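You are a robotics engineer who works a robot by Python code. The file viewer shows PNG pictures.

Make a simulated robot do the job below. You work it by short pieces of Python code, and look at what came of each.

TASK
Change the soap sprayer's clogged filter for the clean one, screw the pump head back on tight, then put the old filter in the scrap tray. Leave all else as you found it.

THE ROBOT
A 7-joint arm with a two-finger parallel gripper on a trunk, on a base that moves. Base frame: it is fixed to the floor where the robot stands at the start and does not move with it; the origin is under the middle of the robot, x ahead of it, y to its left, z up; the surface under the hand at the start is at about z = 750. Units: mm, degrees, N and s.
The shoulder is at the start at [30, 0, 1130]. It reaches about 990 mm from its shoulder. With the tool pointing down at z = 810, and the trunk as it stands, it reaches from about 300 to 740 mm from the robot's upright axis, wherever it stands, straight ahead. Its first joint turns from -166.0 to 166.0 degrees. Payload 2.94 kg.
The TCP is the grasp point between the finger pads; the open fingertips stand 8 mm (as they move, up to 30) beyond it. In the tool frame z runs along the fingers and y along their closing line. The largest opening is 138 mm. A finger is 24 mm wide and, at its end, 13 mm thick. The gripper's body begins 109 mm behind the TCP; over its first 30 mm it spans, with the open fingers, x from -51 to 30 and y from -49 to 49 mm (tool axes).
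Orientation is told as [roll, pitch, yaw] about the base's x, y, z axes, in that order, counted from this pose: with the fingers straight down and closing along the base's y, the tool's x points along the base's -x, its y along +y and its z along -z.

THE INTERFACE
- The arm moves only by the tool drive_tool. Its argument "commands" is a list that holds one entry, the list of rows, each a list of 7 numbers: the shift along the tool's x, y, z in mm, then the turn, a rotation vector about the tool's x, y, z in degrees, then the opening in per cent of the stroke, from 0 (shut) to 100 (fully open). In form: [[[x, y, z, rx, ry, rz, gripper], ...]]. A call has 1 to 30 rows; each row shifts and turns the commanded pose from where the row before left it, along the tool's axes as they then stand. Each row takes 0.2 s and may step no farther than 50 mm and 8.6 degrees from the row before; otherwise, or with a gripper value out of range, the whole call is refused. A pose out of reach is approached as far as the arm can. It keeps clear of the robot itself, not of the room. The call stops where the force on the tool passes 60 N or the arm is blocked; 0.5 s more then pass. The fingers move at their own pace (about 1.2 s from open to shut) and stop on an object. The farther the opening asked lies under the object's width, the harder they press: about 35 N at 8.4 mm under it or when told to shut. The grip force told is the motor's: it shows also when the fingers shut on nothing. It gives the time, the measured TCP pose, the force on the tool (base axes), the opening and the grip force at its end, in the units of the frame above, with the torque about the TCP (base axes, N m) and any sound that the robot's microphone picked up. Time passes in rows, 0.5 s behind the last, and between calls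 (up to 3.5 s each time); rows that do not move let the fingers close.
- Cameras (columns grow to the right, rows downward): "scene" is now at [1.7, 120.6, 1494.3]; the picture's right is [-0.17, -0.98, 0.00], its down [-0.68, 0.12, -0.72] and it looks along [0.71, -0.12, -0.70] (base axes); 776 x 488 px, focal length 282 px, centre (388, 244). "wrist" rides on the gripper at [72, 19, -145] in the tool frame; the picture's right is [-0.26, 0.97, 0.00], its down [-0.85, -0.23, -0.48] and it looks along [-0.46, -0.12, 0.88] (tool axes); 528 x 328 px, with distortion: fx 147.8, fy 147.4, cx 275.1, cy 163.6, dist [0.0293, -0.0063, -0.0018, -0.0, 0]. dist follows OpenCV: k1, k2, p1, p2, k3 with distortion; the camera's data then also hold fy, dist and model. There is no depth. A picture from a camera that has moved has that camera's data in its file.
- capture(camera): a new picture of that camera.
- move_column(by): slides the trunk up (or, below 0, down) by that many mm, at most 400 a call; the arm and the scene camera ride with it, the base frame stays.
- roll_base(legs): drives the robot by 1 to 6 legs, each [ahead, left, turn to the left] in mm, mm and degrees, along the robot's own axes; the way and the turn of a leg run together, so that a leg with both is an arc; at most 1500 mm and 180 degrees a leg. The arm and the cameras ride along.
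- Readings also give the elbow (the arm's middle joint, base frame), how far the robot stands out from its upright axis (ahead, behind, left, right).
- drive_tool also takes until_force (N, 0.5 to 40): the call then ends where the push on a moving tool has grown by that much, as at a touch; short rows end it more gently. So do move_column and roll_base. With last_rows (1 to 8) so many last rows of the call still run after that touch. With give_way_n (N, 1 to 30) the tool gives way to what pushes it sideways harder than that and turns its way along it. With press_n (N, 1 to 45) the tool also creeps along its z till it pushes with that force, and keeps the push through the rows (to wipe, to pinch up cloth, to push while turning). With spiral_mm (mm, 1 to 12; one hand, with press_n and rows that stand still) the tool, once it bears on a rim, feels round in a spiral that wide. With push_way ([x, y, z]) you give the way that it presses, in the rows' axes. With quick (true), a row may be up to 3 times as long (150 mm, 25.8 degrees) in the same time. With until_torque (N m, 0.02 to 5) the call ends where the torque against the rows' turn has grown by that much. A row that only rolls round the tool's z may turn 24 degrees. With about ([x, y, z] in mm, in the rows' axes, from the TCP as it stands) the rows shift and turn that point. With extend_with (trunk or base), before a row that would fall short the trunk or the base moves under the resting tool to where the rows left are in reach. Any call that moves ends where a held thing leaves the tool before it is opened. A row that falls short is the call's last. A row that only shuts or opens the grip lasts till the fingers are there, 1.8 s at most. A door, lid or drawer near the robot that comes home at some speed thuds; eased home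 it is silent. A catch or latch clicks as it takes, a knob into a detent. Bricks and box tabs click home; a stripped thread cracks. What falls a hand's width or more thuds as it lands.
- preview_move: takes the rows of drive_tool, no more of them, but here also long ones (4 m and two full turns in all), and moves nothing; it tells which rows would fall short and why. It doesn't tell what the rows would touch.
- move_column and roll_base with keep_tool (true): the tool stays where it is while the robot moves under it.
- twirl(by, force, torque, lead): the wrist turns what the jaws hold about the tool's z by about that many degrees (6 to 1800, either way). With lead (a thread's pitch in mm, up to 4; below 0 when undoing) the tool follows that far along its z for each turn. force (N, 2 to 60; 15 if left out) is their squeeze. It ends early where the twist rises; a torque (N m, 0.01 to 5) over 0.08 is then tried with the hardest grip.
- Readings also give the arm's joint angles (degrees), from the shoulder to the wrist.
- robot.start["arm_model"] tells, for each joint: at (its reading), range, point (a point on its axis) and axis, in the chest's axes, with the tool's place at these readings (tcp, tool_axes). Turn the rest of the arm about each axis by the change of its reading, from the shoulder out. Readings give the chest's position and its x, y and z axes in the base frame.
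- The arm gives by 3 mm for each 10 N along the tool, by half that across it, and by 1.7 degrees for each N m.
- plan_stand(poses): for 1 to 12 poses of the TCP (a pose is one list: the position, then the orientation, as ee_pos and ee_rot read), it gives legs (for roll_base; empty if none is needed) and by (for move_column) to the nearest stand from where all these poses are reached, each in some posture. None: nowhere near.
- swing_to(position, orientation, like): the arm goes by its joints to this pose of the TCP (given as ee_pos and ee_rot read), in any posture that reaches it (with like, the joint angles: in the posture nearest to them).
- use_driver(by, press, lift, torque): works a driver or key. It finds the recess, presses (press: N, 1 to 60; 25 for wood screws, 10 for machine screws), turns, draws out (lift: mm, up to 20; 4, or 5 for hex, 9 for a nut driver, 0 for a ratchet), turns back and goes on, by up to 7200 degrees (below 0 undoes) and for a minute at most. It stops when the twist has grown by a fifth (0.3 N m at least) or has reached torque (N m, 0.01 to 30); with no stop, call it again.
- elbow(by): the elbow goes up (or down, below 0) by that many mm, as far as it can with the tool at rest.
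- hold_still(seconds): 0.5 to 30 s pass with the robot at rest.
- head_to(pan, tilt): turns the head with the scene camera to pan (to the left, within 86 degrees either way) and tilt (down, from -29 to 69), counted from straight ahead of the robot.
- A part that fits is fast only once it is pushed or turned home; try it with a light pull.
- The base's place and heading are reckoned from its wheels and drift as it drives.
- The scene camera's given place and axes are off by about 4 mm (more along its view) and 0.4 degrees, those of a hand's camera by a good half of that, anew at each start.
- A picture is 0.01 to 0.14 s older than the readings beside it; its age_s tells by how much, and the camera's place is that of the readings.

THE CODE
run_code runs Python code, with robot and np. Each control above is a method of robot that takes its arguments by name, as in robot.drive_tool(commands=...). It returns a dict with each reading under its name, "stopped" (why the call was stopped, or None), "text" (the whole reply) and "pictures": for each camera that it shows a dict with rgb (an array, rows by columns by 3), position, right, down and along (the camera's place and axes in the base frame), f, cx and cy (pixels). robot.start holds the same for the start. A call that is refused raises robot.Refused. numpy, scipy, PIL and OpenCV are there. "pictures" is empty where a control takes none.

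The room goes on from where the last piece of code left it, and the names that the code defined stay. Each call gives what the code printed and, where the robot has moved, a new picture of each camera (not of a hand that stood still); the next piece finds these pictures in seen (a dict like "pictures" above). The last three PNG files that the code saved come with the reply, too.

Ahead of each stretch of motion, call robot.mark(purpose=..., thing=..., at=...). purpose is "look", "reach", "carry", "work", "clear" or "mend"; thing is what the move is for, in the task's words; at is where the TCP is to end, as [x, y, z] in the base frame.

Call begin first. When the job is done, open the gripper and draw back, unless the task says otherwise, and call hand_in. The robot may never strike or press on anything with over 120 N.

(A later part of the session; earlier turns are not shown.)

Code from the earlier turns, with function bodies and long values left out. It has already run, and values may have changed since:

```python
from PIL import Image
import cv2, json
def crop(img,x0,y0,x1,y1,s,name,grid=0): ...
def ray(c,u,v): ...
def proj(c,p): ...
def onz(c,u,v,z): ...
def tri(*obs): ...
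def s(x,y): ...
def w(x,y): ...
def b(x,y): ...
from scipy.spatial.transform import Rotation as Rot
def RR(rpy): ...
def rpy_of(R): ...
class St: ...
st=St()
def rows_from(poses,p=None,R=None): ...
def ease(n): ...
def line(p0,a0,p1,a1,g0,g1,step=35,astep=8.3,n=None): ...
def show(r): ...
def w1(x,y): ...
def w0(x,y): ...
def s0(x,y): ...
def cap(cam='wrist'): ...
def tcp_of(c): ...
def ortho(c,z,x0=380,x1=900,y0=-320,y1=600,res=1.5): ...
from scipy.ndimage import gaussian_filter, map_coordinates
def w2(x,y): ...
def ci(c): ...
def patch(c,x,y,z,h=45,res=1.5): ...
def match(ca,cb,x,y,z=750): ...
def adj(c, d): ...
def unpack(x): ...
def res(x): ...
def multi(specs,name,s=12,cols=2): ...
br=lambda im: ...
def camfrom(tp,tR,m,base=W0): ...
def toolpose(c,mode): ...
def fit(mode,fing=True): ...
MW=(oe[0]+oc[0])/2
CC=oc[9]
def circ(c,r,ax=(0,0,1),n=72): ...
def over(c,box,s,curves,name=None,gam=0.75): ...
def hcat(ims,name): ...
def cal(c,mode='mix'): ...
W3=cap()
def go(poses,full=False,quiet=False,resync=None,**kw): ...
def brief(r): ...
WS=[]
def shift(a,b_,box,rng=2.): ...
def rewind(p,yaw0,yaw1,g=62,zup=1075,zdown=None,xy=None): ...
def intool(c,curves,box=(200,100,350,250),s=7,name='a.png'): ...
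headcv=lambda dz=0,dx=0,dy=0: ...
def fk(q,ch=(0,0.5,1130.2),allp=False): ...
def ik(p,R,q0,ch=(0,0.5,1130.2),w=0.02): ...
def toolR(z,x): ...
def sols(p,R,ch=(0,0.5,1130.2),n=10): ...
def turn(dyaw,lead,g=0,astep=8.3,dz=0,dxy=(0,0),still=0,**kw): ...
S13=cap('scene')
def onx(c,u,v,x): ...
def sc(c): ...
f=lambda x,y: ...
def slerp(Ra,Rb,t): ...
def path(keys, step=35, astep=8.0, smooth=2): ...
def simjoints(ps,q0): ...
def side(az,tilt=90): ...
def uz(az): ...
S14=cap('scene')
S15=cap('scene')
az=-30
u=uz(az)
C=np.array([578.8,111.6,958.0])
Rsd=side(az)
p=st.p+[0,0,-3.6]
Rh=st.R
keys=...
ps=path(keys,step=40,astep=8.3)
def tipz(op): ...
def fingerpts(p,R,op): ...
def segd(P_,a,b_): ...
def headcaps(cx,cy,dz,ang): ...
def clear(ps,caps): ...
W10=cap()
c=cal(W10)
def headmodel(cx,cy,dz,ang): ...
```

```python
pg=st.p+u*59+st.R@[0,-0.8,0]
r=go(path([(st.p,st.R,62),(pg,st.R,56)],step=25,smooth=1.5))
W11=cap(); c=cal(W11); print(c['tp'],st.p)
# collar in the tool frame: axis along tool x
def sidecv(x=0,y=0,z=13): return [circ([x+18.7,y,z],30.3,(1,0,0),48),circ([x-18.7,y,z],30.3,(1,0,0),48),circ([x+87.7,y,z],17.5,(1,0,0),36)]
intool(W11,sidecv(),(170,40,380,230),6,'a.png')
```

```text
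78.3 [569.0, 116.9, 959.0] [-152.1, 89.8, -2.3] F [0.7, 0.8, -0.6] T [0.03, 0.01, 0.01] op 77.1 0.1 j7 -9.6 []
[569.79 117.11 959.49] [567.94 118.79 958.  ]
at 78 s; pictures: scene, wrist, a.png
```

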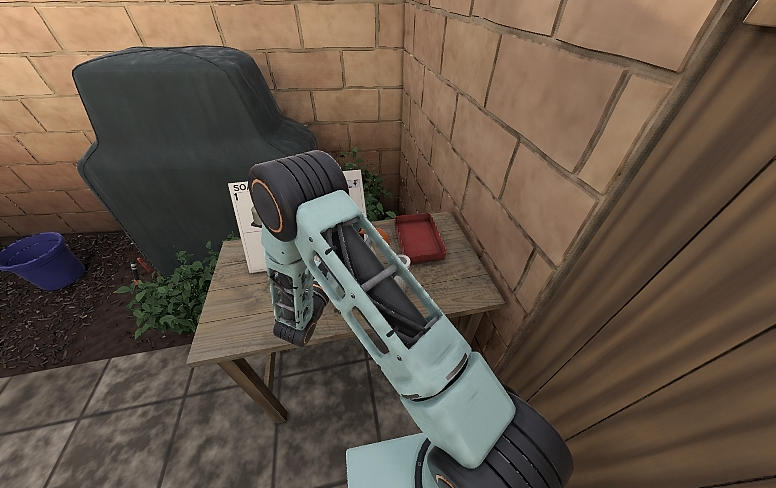

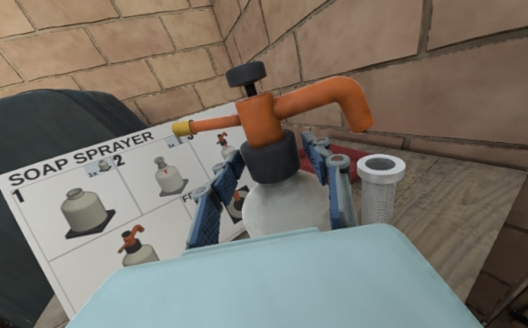

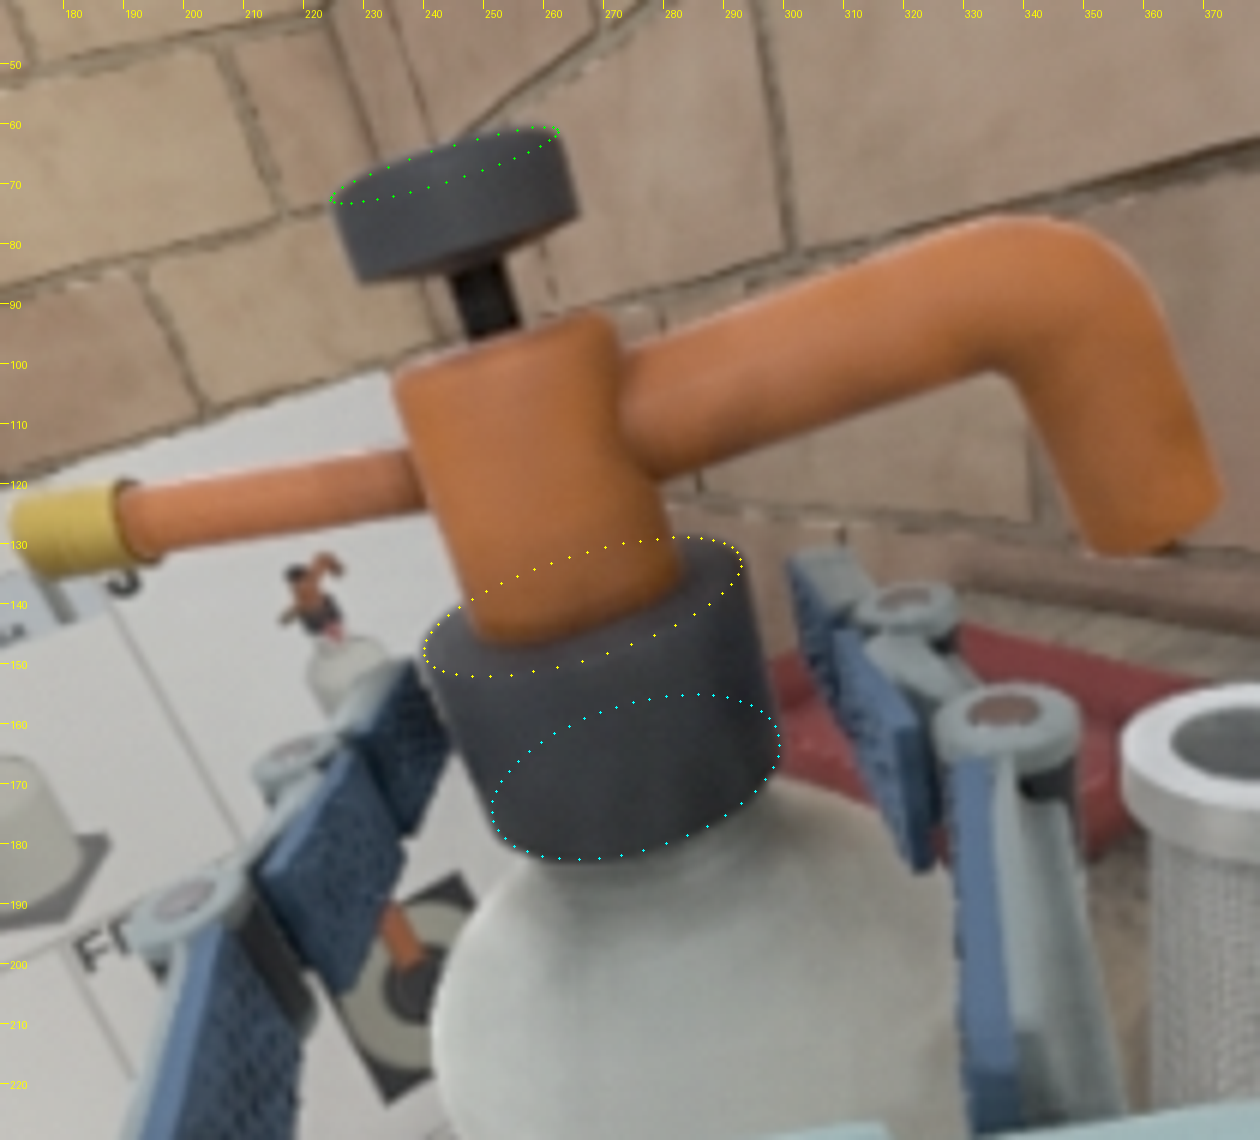

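```python
r=go([(st.p,st.R,47),(st.p,st.R,0),(st.p,st.R,0),(st.p,st.R,0)])
W12=cap(); st.pside=st.p.copy()
robot.mark(purpose='carry',thing='pump head (off the bottle, to lie on the table)',at=[540,370,792])
p=st.p+[0,0,7]
r=go([(st.p+[0,0,2.5],st.R,0),(st.p+[0,0,5],st.R,0),(p,st.R,0),(p,st.R,0),(p,st.R,0)])
W13=cap()
hcat([intool(W12,sidecv(),(215,50,345,230),5,None),intool(W13,sidecv(),(215,50,345,230),5,None)],'a.png')
```

```text
79.9 [568.9, 116.9, 958.9] [-147.3, 89.9, 2.4] F [0.5, 0.0, 0.0] T [0.0, 0.02, 0.07] op 60.0 34.3 j7 -9.6 ['mean force: [-0.19, 0.07, -0.02]']
81.0 [568.1, 118.0, 966.4] [-110.7, 90.0, 39.1] F [-0.3, 0.5, -1.4] T [0.02, 0.0, 0.01] op 60.0 33.9 j7 -10.1 ['mean force: [-0.12, -0.08, -1.65]']
at 81 s; pictures: scene, wrist, a.png
```

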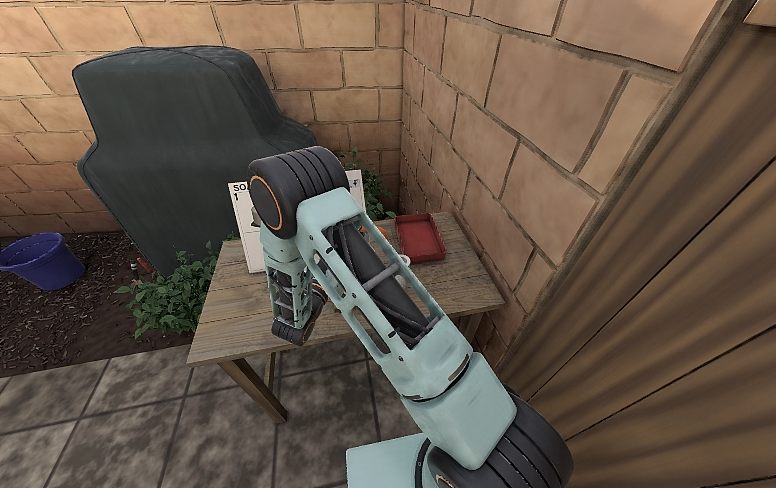

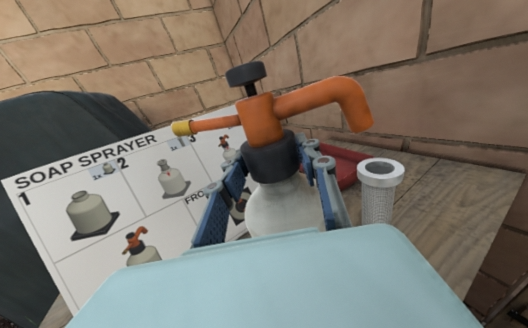

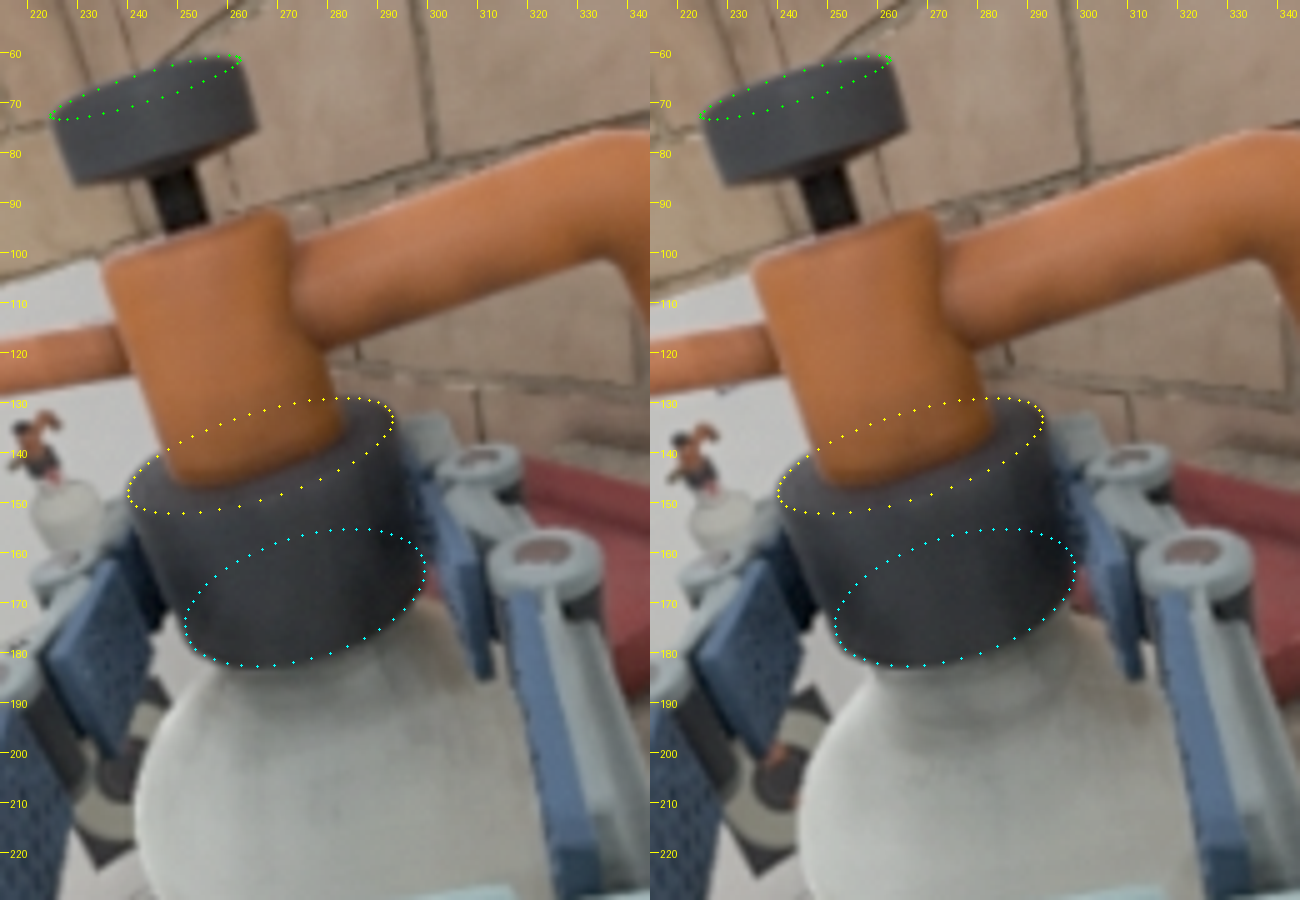

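```python
r=go(path([(st.p,st.R,0),(st.pside+[0,0,70],st.R,0)],step=18,smooth=1.5))
W14=cap()
if abs(r['ft_force'][2])<4:
    r=go(path([(st.p,st.R,0),(st.pside+[0,0,172],st.R,0)],step=25,smooth=1.5))
W15=cap(); S17=cap('scene')
hcat([intool(W14,sidecv(),(225,130,335,245),6,None),intool(W15,sidecv(),(225,130,335,245),6,None)],'a.png')
crop(S17['rgb'],305,160,415,310,7,'b.png',10)
```

```text
82.4 [568.0, 119.6, 1031.4] [-122.4, 89.9, 27.3] F [-0.5, -0.2, -1.8] T [0.06, -0.04, 0.0] op 60.0 34.5 j7 -16.1 []
84.0 [570.2, 119.4, 1135.0] [-90.3, 89.8, 59.3] F [-0.2, -0.4, -1.5] T [0.0, 0.0, 0.0] op 60.0 34.2 j7 -28.0 []
at 84 s; pictures: scene, wrist, a.png, b.png
```

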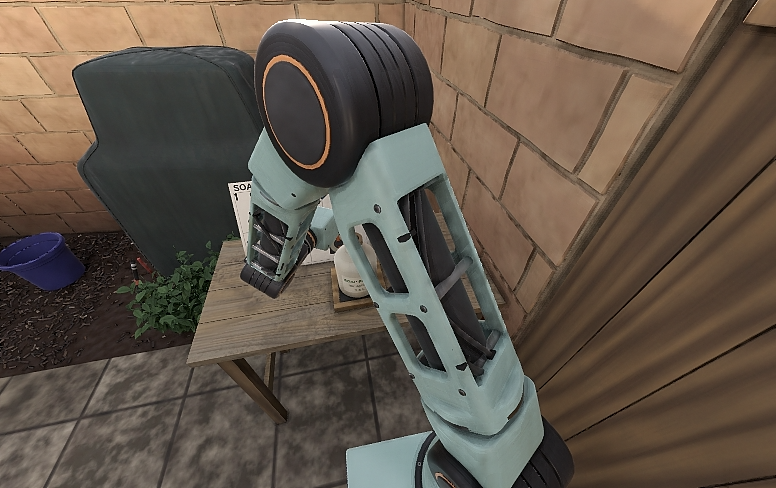

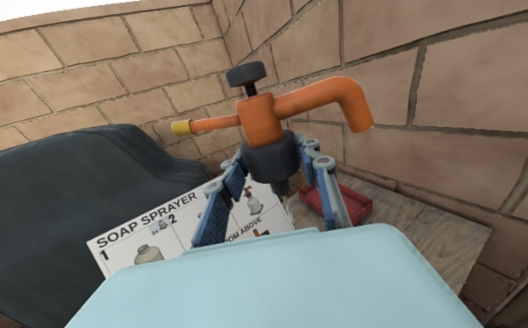

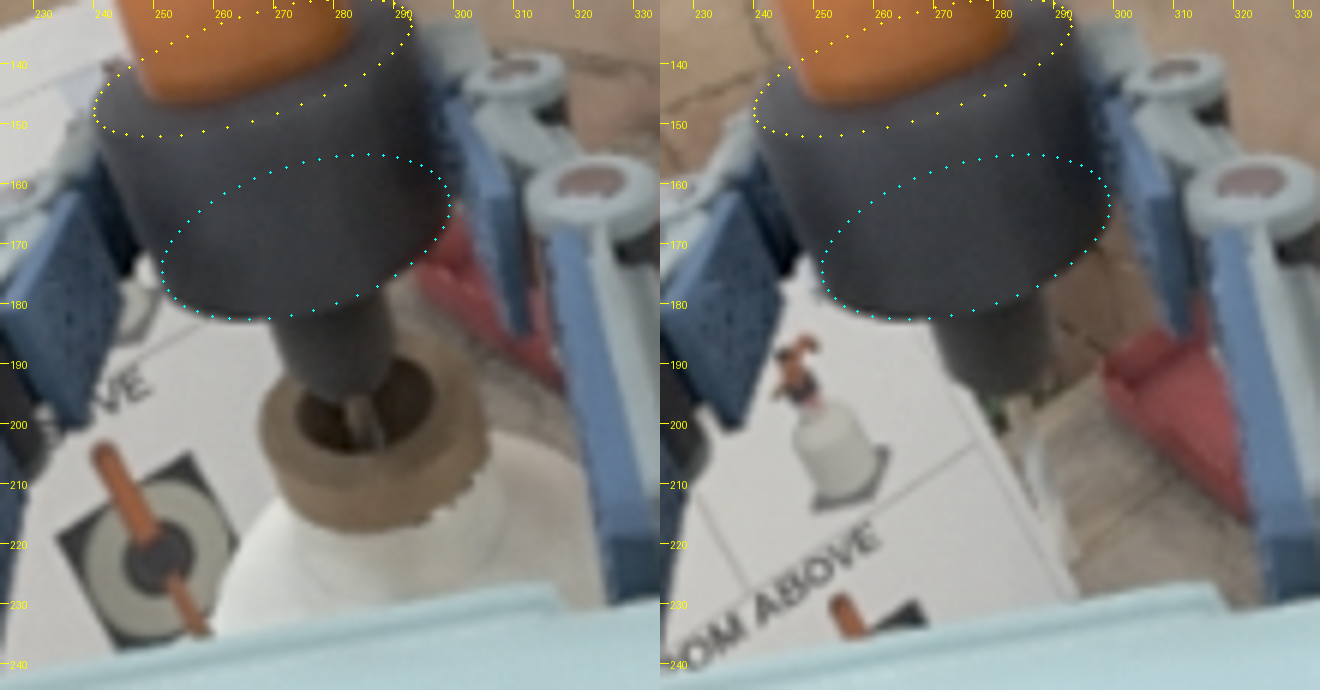

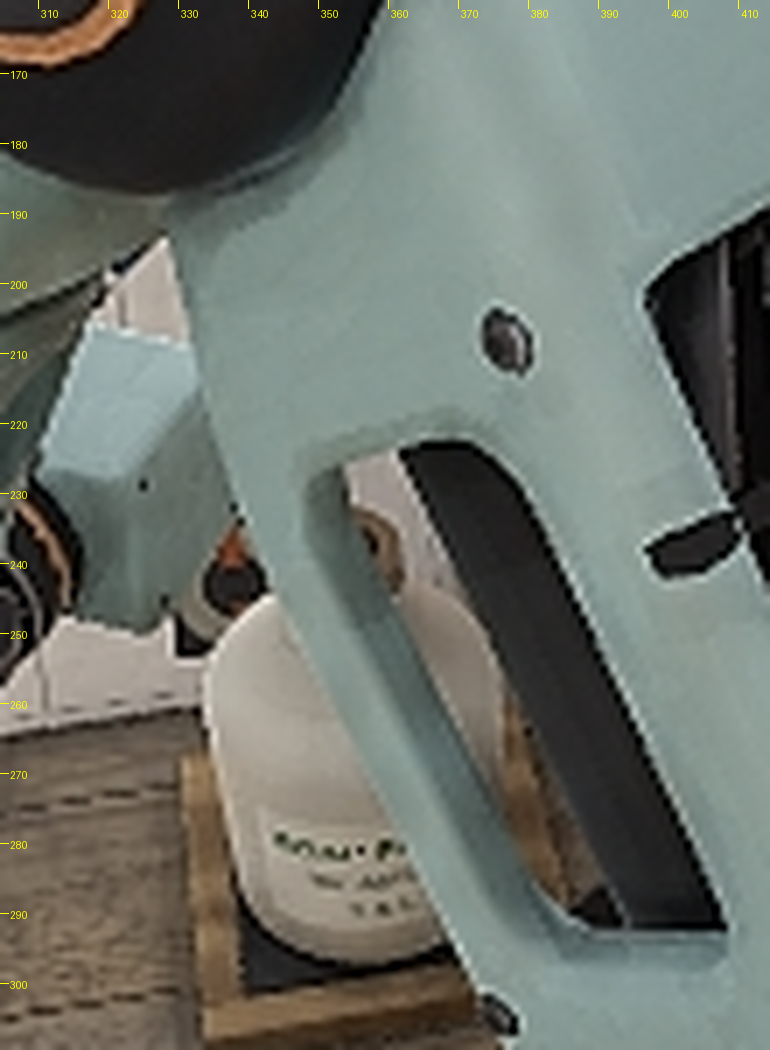

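```python
ct=camfrom(np.zeros(3),np.eye(3),MW,W15)
for x in (-55,-60,-65,-120,-130,-140,-150): print(x,proj(ct,[x,0,13]).round(1))
c14=cal(W14)
fl=[circ([578.8,111.6,965],26,n=40),circ([578.8,111.6,951],26,n=40),circ([578.8,111.6,965],15.5,n=30)]
tube=[circ([-60,0,13],13,(1,0,0),24),np.array([[x,0,13] for x in range(-60,-141,-10)])]
hcat([over(c14,(255,175,320,235),10,fl),intool(W15,tube,(255,175,320,235),10,None)],'a.png')
def headpts():
    L=[]
    for x,r_ in [(-135,4),(-100,4),(-60,13),(-18.7,30.3),(18.7,30.3),(62,20),(87.7,17.5),(75,17.5)]: L+=list(circ([x,0,13],r_,(1,0,0),9))
    for (x,y,r_) in [(47,50,11),(45,85,11),(5,99,11),(55,-88,8),(50,-50,6)]:
        for d in np.vstack([np.eye(3),-np.eye(3)]): L.append(np.array([x,y,13])+d*r_)
    return np.array(L)
HP=headpts()
def worldclear(Pw):
    # bottle (with neck), card, table, clean filter
    rr=np.linalg.norm(Pw[:,:2]-[579,112],axis=1)
    d1=np.hypot(np.maximum(rr-63,0),np.maximum(Pw[:,2]-915,0)); d2=np.hypot(np.maximum(rr-27,0),np.maximum(Pw[:,2]-966,0))
    n=np.array([-(1000-750),0,(860-703)],float); n/=np.linalg.norm(n)
    dc=np.where((Pw[:,2]<1030)&(Pw[:,1]>30)&(Pw[:,1]<510),(Pw-[703,0,750])@n,999)
    return round(min(d1.min(),d2.min())),round(dc.min()),round(Pw[:,2].min()-749.5)
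Rd=side(az,0); PL=np.array([535,365,792.5])
keys=[(st.p,st.R,0),([556,215,1125],slerp(st.R,Rd,0.3),0),([540,340,1010],slerp(st.R,Rd,0.8),0),(PL+[0,0,110],Rd,0),(PL+[0,0,22],Rd,0)]
ps=path(keys,step=38,astep=7.5); print(len(ps),[worldclear(np.vstack([HP@R.T+p,fingerpts(p,R,60)])) for p,R,g in ps])
print(robot.preview_move(commands=[rows_from(ps)])['text'])
```

```text
-55 [[282.  189.8]]
-60 [[282.9 192.6]]
-65 [[283.8 195.3]]
-120 [[292.1 221.9]]
-130 [[293.4 226.1]]
-140 [[294.7 230.2]]
-150 [[295.9 234.1]]
18 [(28, 235, 245), (27, 245, 243), (51, 260, 243), (86, 276, 244), (112, 289, 242), (127, 298, 235), (119, 290, 225), (110, 266, 218), (109, 250, 212), (106, 239, 207), (108, 196, 200), (96, 180, 186), (86, 161, 156), (88, 141, 123), (93, 122, 89), (93, 104, 55), (93, 91, 30), (93, 86, 22)]
every row is in reach
at 84 s; pictures: scene, wrist, a.png
```

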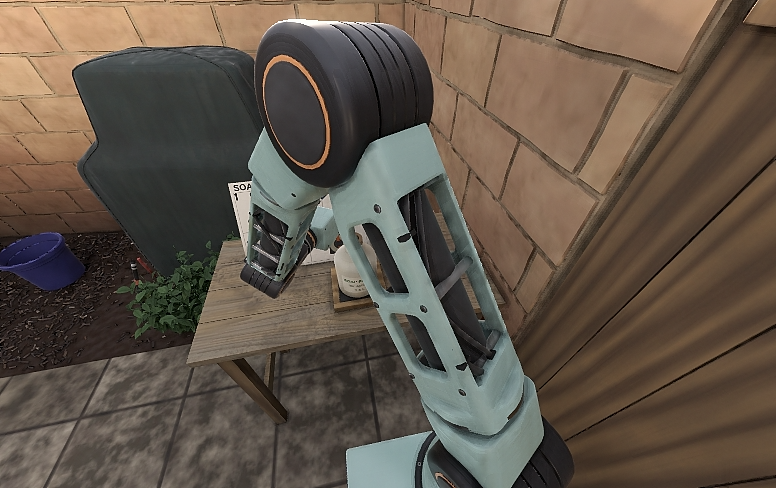

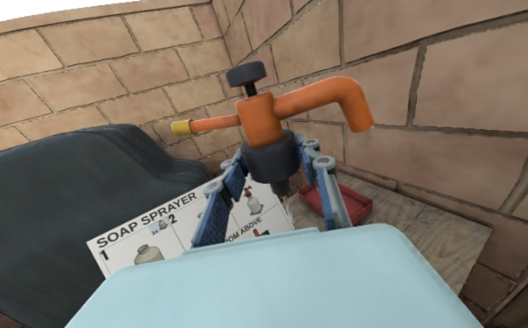

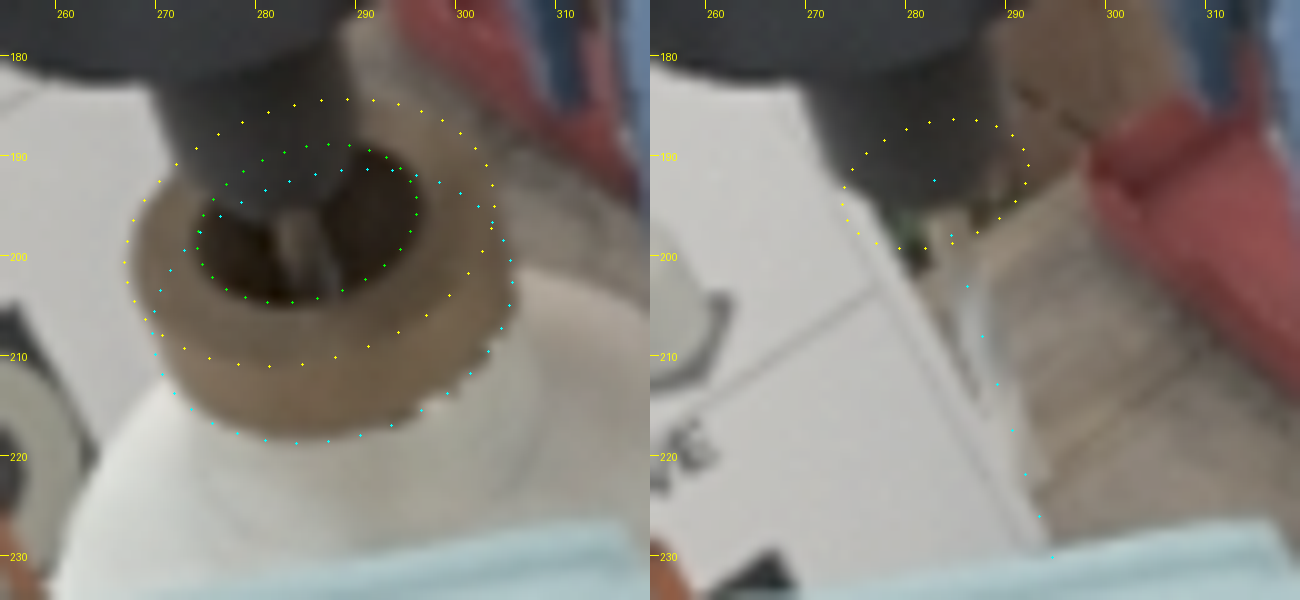

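```python
robot.mark(purpose='carry',thing='pump head (lay it on the table)',at=list(PL))
r=go(ps,full=True)
W16=cap(); S18=cap('scene')
intool(W16,sidecv()+tube,(160,40,390,240),5,'a.png')
```

```text
time_s: 88.0
ee_pos: [537.9, 364.3, 817.9]
ee_rot: [-0.3, -0.1, 149.7]
ft_force: [0.2, -0.9, -0.9]
wrist_torque: [0.04, 0.04, 0.0]
opening: 60.0
grip_force: 34.9
joint angles: [-15.5, 66.0, 37.9, 68.6, -40.9, 58.2, -92.2]
elbow: [352.0, 112.4, 1249.2]
joints allow a turn about the tool's z of: [310.0, -90.0]
trunk travel left (down, up): [-350.0, 104.0]
robot x, y, heading: [1.5, 1.2, -0.1]
stands out: [613.0, 283.0, 420.0, 283.0]
chest position: [-0.3, 0.4, 1129.5]
chest axes: [[1.0, 0.0, -0.0003], [0.0, 1.0, -0.0001], [0.0003, 0.0001, 1.0]]
head pan, tilt: [-10.0, 44.0]
at 88 s; pictures: scene, wrist, a.png
```

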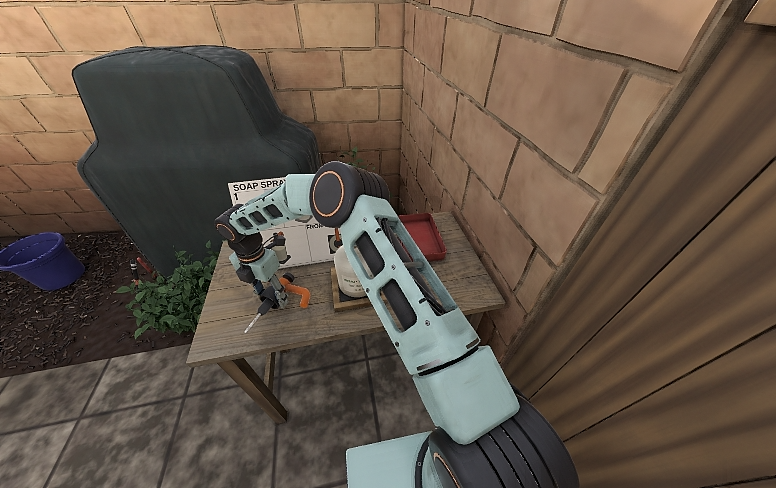

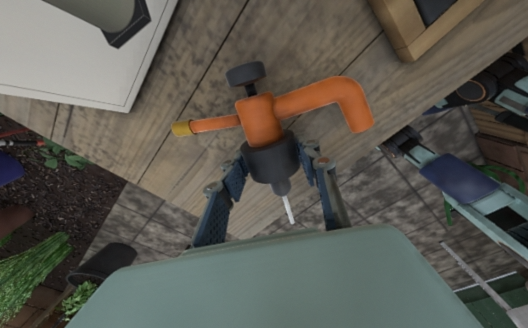

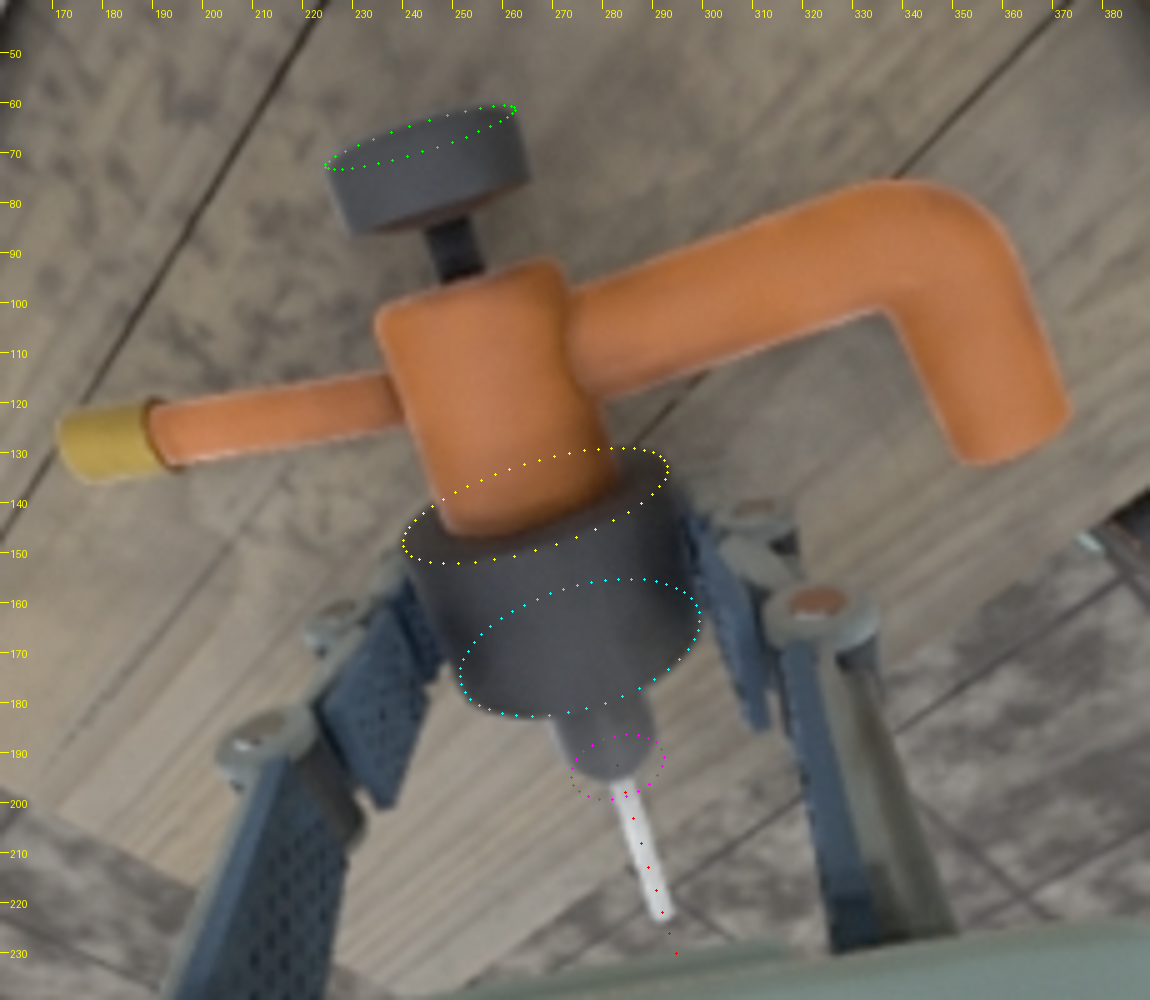

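```python
ps=[(st.p+[0,0,-d],st.R,0) for d in (5,10,14,17,19.5,21.5,23,24.5,26,27.5,29,30.5)]
r=go(ps,until_force=2.0,full=True)
r=robot.hold_still(seconds=0.6); st.last=r; brief(r)
```

```text
time_s: 90.8
ee_pos: [536.4, 366.8, 792.0]
ee_rot: [-0.2, -0.1, 149.7]
ft_force: [-1.0, 0.4, 0.1]
wrist_torque: [0.03, 0.03, 0.0]
opening: 60.0
grip_force: 34.8
joint angles: [-16.4, 68.5, 36.8, 67.8, -41.6, 56.3, -91.9]
elbow: [355.3, 114.9, 1237.5]
joints allow a turn about the tool's z of: [310.0, -90.0]
trunk travel left (down, up): [-349.0, 105.0]
robot x, y, heading: [1.5, 1.2, -0.1]
stands out: [611.0, 283.0, 422.0, 283.0]
chest position: [-0.5, 0.3, 1129.5]
chest axes: [[1.0, 0.0, 0.0], [0.0, 1.0, 0.0], [0.0, 0.0, 1.0]]
head pan, tilt: [-10.0, 44.0]
stopped in row 11: the force on the tool changed by as much as was asked; the commanded pose now lies on the row's line, as far along as the tool got
91.4 [536.5, 366.8, 792.0] [-0.3, -0.1, 149.7] F [-0.7, 0.6, 0.2] T [0.07, 0.03, 0.0] op 60.0 34.0 j7 -91.9 ['mean force: [-0.43, 0.21, -0.13]']
at 91 s; pictures: scene, wrist
```

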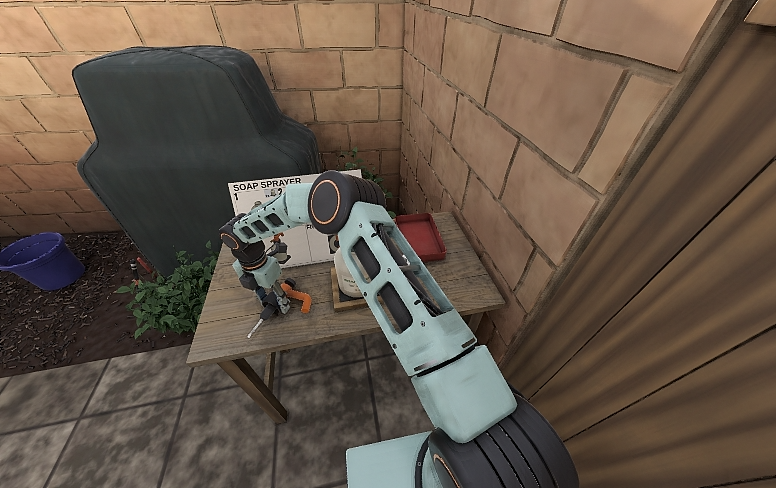

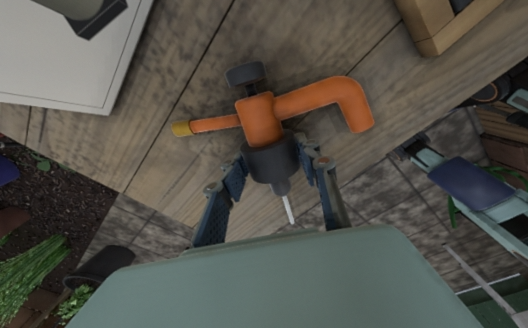

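```python
robot.mark(purpose='clear',thing='pump head',at=[536,367,900])
r=go([(st.p,st.R,g) for g in (42,46,49,53,58,60,60)])
W17=cap(); S19=cap('scene')
intool(W17,sidecv()+tube,(160,40,390,240),5,'a.png')
crop(S19['rgb'],225,255,335,350,9,'b.png',10)
```

```text
93.1 [536.3, 365.6, 792.1] [0.0, -0.2, 149.7] F [-0.2, -0.4, 0.1] T [0.01, 0.02, 0.01] op 82.9 0.1 j7 -92.0 ['mean force: [0.0, -0.1, -0.12]']
at 93 s; pictures: scene, wrist, a.png, b.png
```

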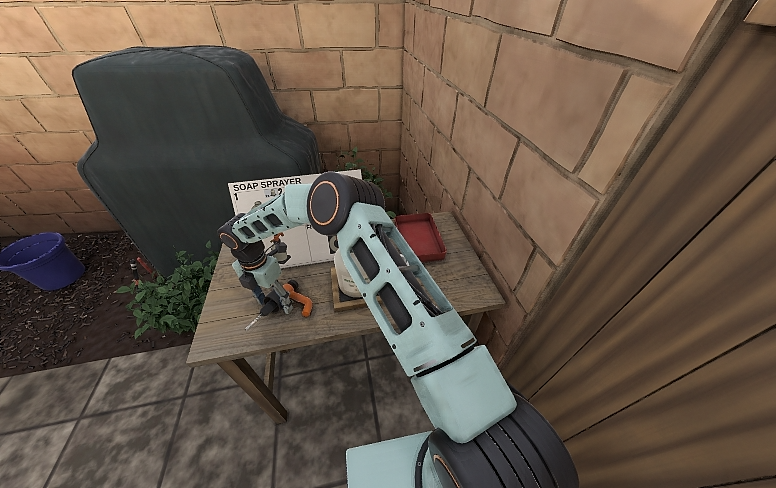

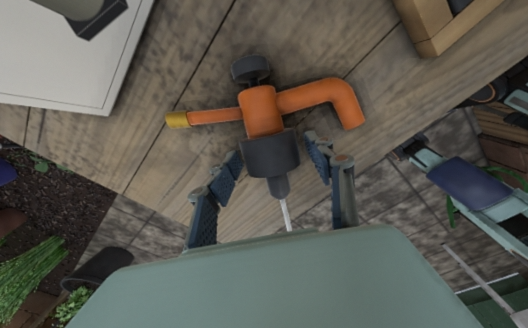

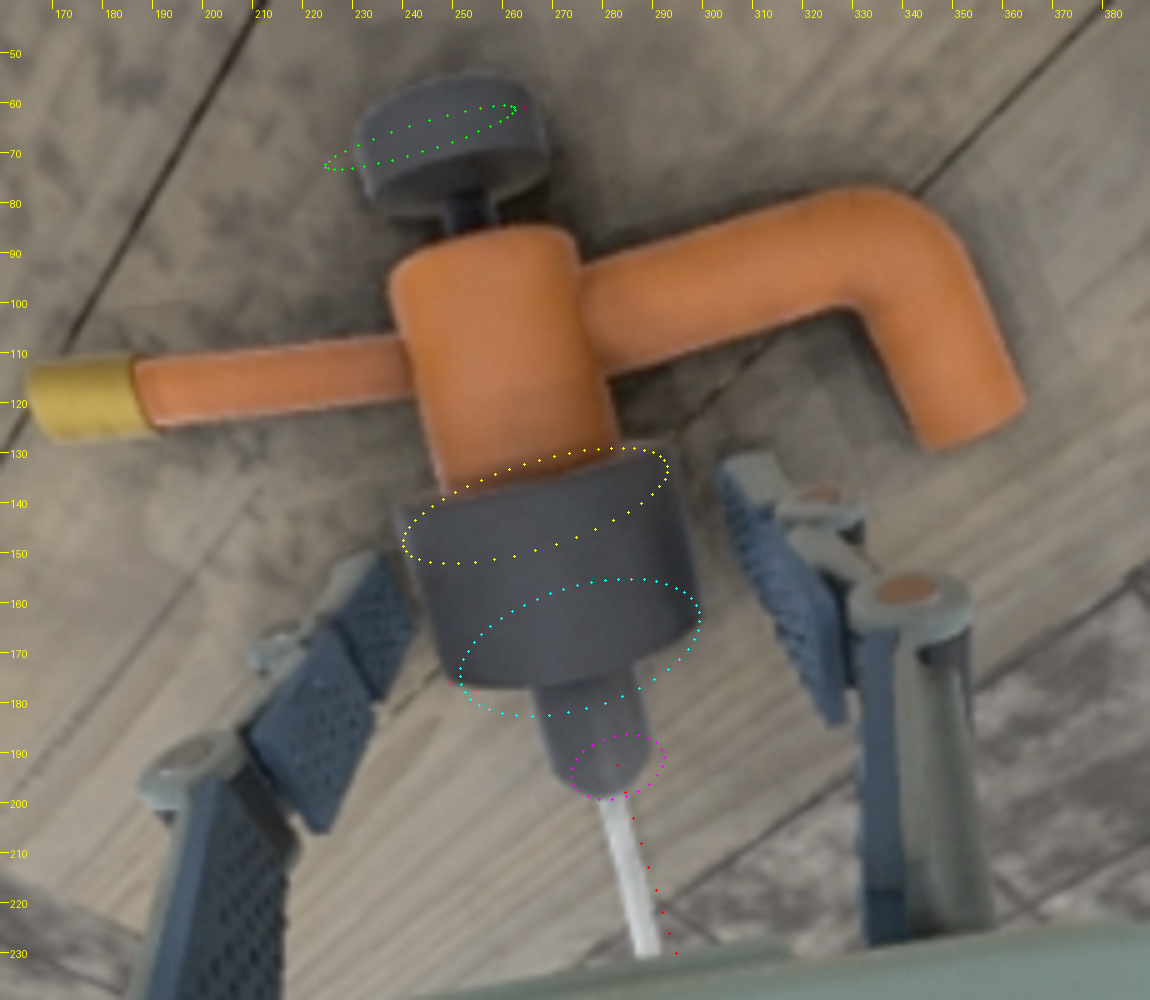

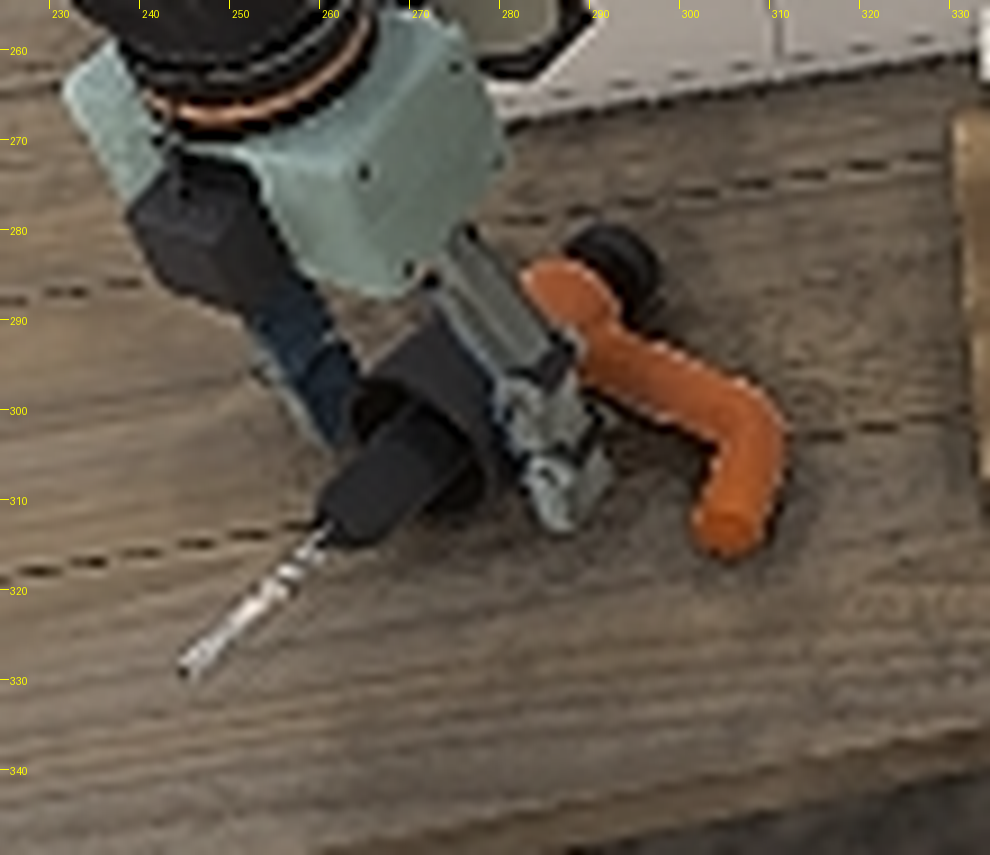

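```python
def plane_view(c,yw,x0=100,x1=1200,z0=600,z1=1500,res=3.):
    xs=np.arange(x1,x0,-res); zs=np.arange(z1,z0,-res)
    Z,X=np.meshgrid(zs,xs,indexing='ij')
    Pw=np.stack([X.ravel(),np.full(X.size,yw),Z.ravel()],1)
    d=Pw-c['position']; ok=(d@c['along'])/np.linalg.norm(d,axis=1)>0.42
    uv=proj(c,Pw).astype(np.float32); uv[~ok]=-10
    return cv2.remap(c['rgb'],uv[:,0].reshape(X.shape),uv[:,1].reshape(X.shape),cv2.INTER_CUBIC)
ca,cb=cal(W10),cal(W15)
best=[]
for yw in range(-300,-520,-10):
    a=plane_view(ca,yw,550,1000,900,1200).astype(float).mean(2); b_=plane_view(cb,yw,550,1000,900,1200).astype(float).mean(2)
    f=lambda g:gaussian_filter(g,1)-gaussian_filter(g,5)
    best.append((round(np.corrcoef(f(a).ravel(),f(b_).ravel())[0,1],2),yw))
print(best)
yw=max(best)[1]
Image.fromarray(np.hstack([plane_view(c,yw) for c in (ca,cb,CC[3])])).save('a.png')
# tray
def tray(x0,x1,y0,y1,z,rot=0):
    c_=np.array([(x0+x1)/2,(y0+y1)/2]); K=np.array([[x0,y0],[x1,y0],[x1,y1],[x0,y1],[x0,y0]])-c_
    K=K@Rot.from_euler('z',rot,degrees=True).as_matrix()[:2,:2].T+c_
    return np.vstack([np.linspace([*K[i],z],[*K[i+1],z],20) for i in range(4)])
tv=[tray(645,875,-215,-65,785),tray(645,875,-215,-65,750)]
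hcat([over(CC[3],(385,200,460,275),6,tv),over(cal(W3),(345,0,490,100),5,tv)],'b.png')
hcat([over(cal(WS[0]),(335,45,495,185),4,tv),over(CC[0],(235,150,295,210),9,tv)],'c.png')
```

```text
[(np.float64(0.11), -300), (np.float64(0.18), -310), (np.float64(0.24), -320), (np.float64(0.28), -330), (np.float64(0.24), -340), (np.float64(0.17), -350), (np.float64(0.1), -360), (np.float64(0.05), -370), (np.float64(0.02), -380), (np.float64(0.0), -390), (np.float64(0.0), -400), (np.float64(0.01), -410), (np.float64(0.02), -420), (np.float64(0.03), -430), (np.float64(0.03), -440), (np.float64(0.03), -450), (np.float64(0.03), -460), (np.float64(0.03), -470), (np.float64(0.03), -480), (np.float64(0.02), -490), (np.float64(0.01), -500), (np.float64(0.01), -510)]
at 93 s; pictures: a.png, b.png, c.png
```

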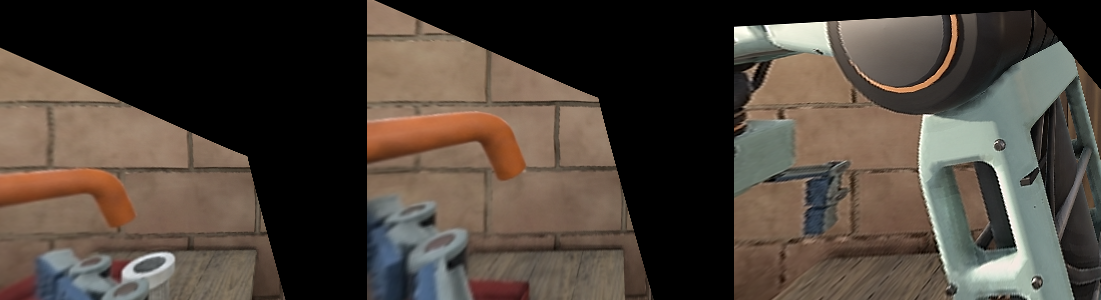

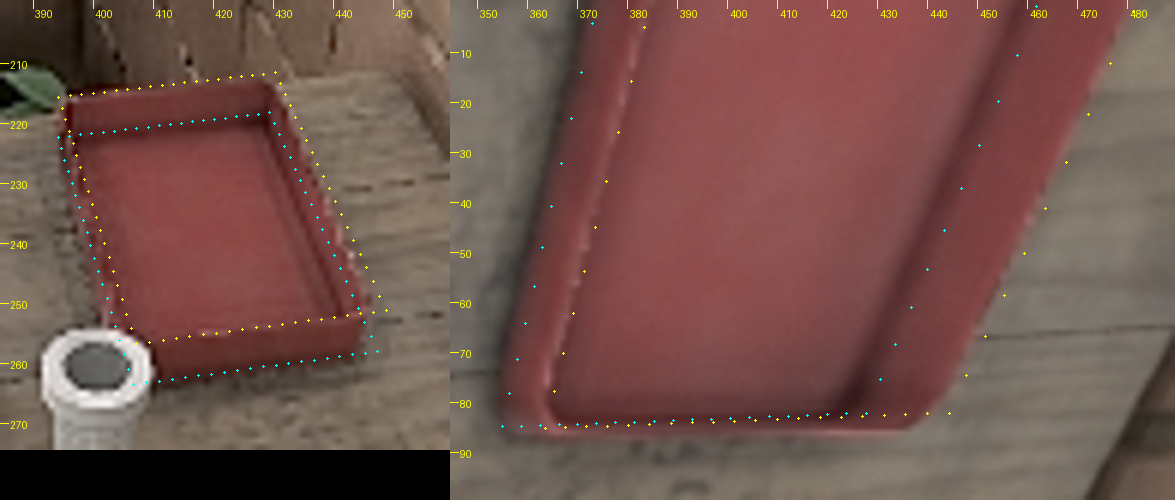

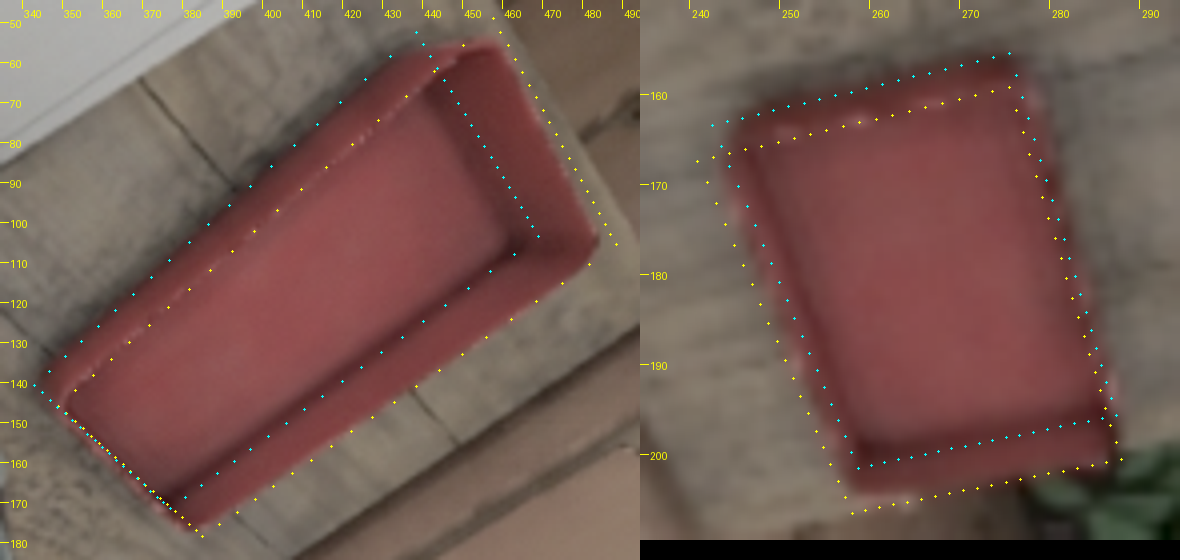

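```python
def sync():
    c=cap(); k=cal(c); st.p=k['tp'].copy(); return c,k
st.p=np.array([536.0,365.5,792.0]); st.R=side(az,0)@Rot.from_rotvec([0,0,0]).as_matrix()
print(Rot.from_matrix(st.R.T@RR(st.last['ee_rot'])).as_rotvec(degrees=True))
B=np.array([578.8,111.8]); Rf=RR([0,0,90])
robot.mark(purpose='reach',thing='clogged filter',at=[*B,984])
keys=[(st.p,st.R,60),(st.p+[0,0,110],st.R,60),([552,270,1020],RR([0,0,125]),58),([575,135,1040],RR([0,0,95]),55),([*B,1015],Rf,54)]
ps=path(keys,step=42,astep=8); print(len(ps),[worldclear(fingerpts(p,R,80)) for p,R,g in ps])
r=go(ps,full=True)
W18=cap(); S20=cap('scene'); c=cal(W18); print(c['tp'],st.p)
fl=[circ([*B,965],26,n=40),circ([*B,952],26,n=40),circ([*B,965],15.5,n=30)]
hcat([over(c,(230,95,320,185),8,fl),over(sc(S20),(330,220,380,265),12,fl)],'a.png')
```

```text
[ 0.  -0.2  0.3]
14 [(130, 123, 25), (130, 137, 52), (130, 158, 90), (127, 174, 125), (116, 186, 157), (108, 196, 187), (101, 205, 217), (99, 211, 239), (86, 210, 249), (65, 207, 254), (53, 205, 259), (41, 199, 255), (31, 191, 245), (26, 187, 239)]
time_s: 96.6
ee_pos: [580.6, 109.6, 1014.6]
ee_rot: [-0.1, 0.0, 89.8]
ft_force: [-0.2, -0.4, -0.2]
wrist_torque: [0.01, 0.04, -0.02]
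opening: 74.7
grip_force: 0.0
joint angles: [10.0, 37.9, 32.8, 81.6, -21.2, 66.8, -64.1]
elbow: [273.7, -25.1, 1393.3]
joints allow a turn about the tool's z of: [280.0, -130.0]
trunk travel left (down, up): [-349.0, 105.0]
robot x, y, heading: [1.5, 1.2, -0.1]
stands out: [640.0, 283.0, 283.0, 283.0]
chest position: [-0.3, 0.4, 1129.1]
chest axes: [[1.0, 0.0, -0.0002], [0.0, 1.0, -0.0001], [0.0002, 0.0001, 1.0]]
head pan, tilt: [-10.0, 44.0]
[ 579.39  109.83 1013.47] [ 578.8  111.8 1015. ]
at 97 s; pictures: scene, wrist, a.png
```

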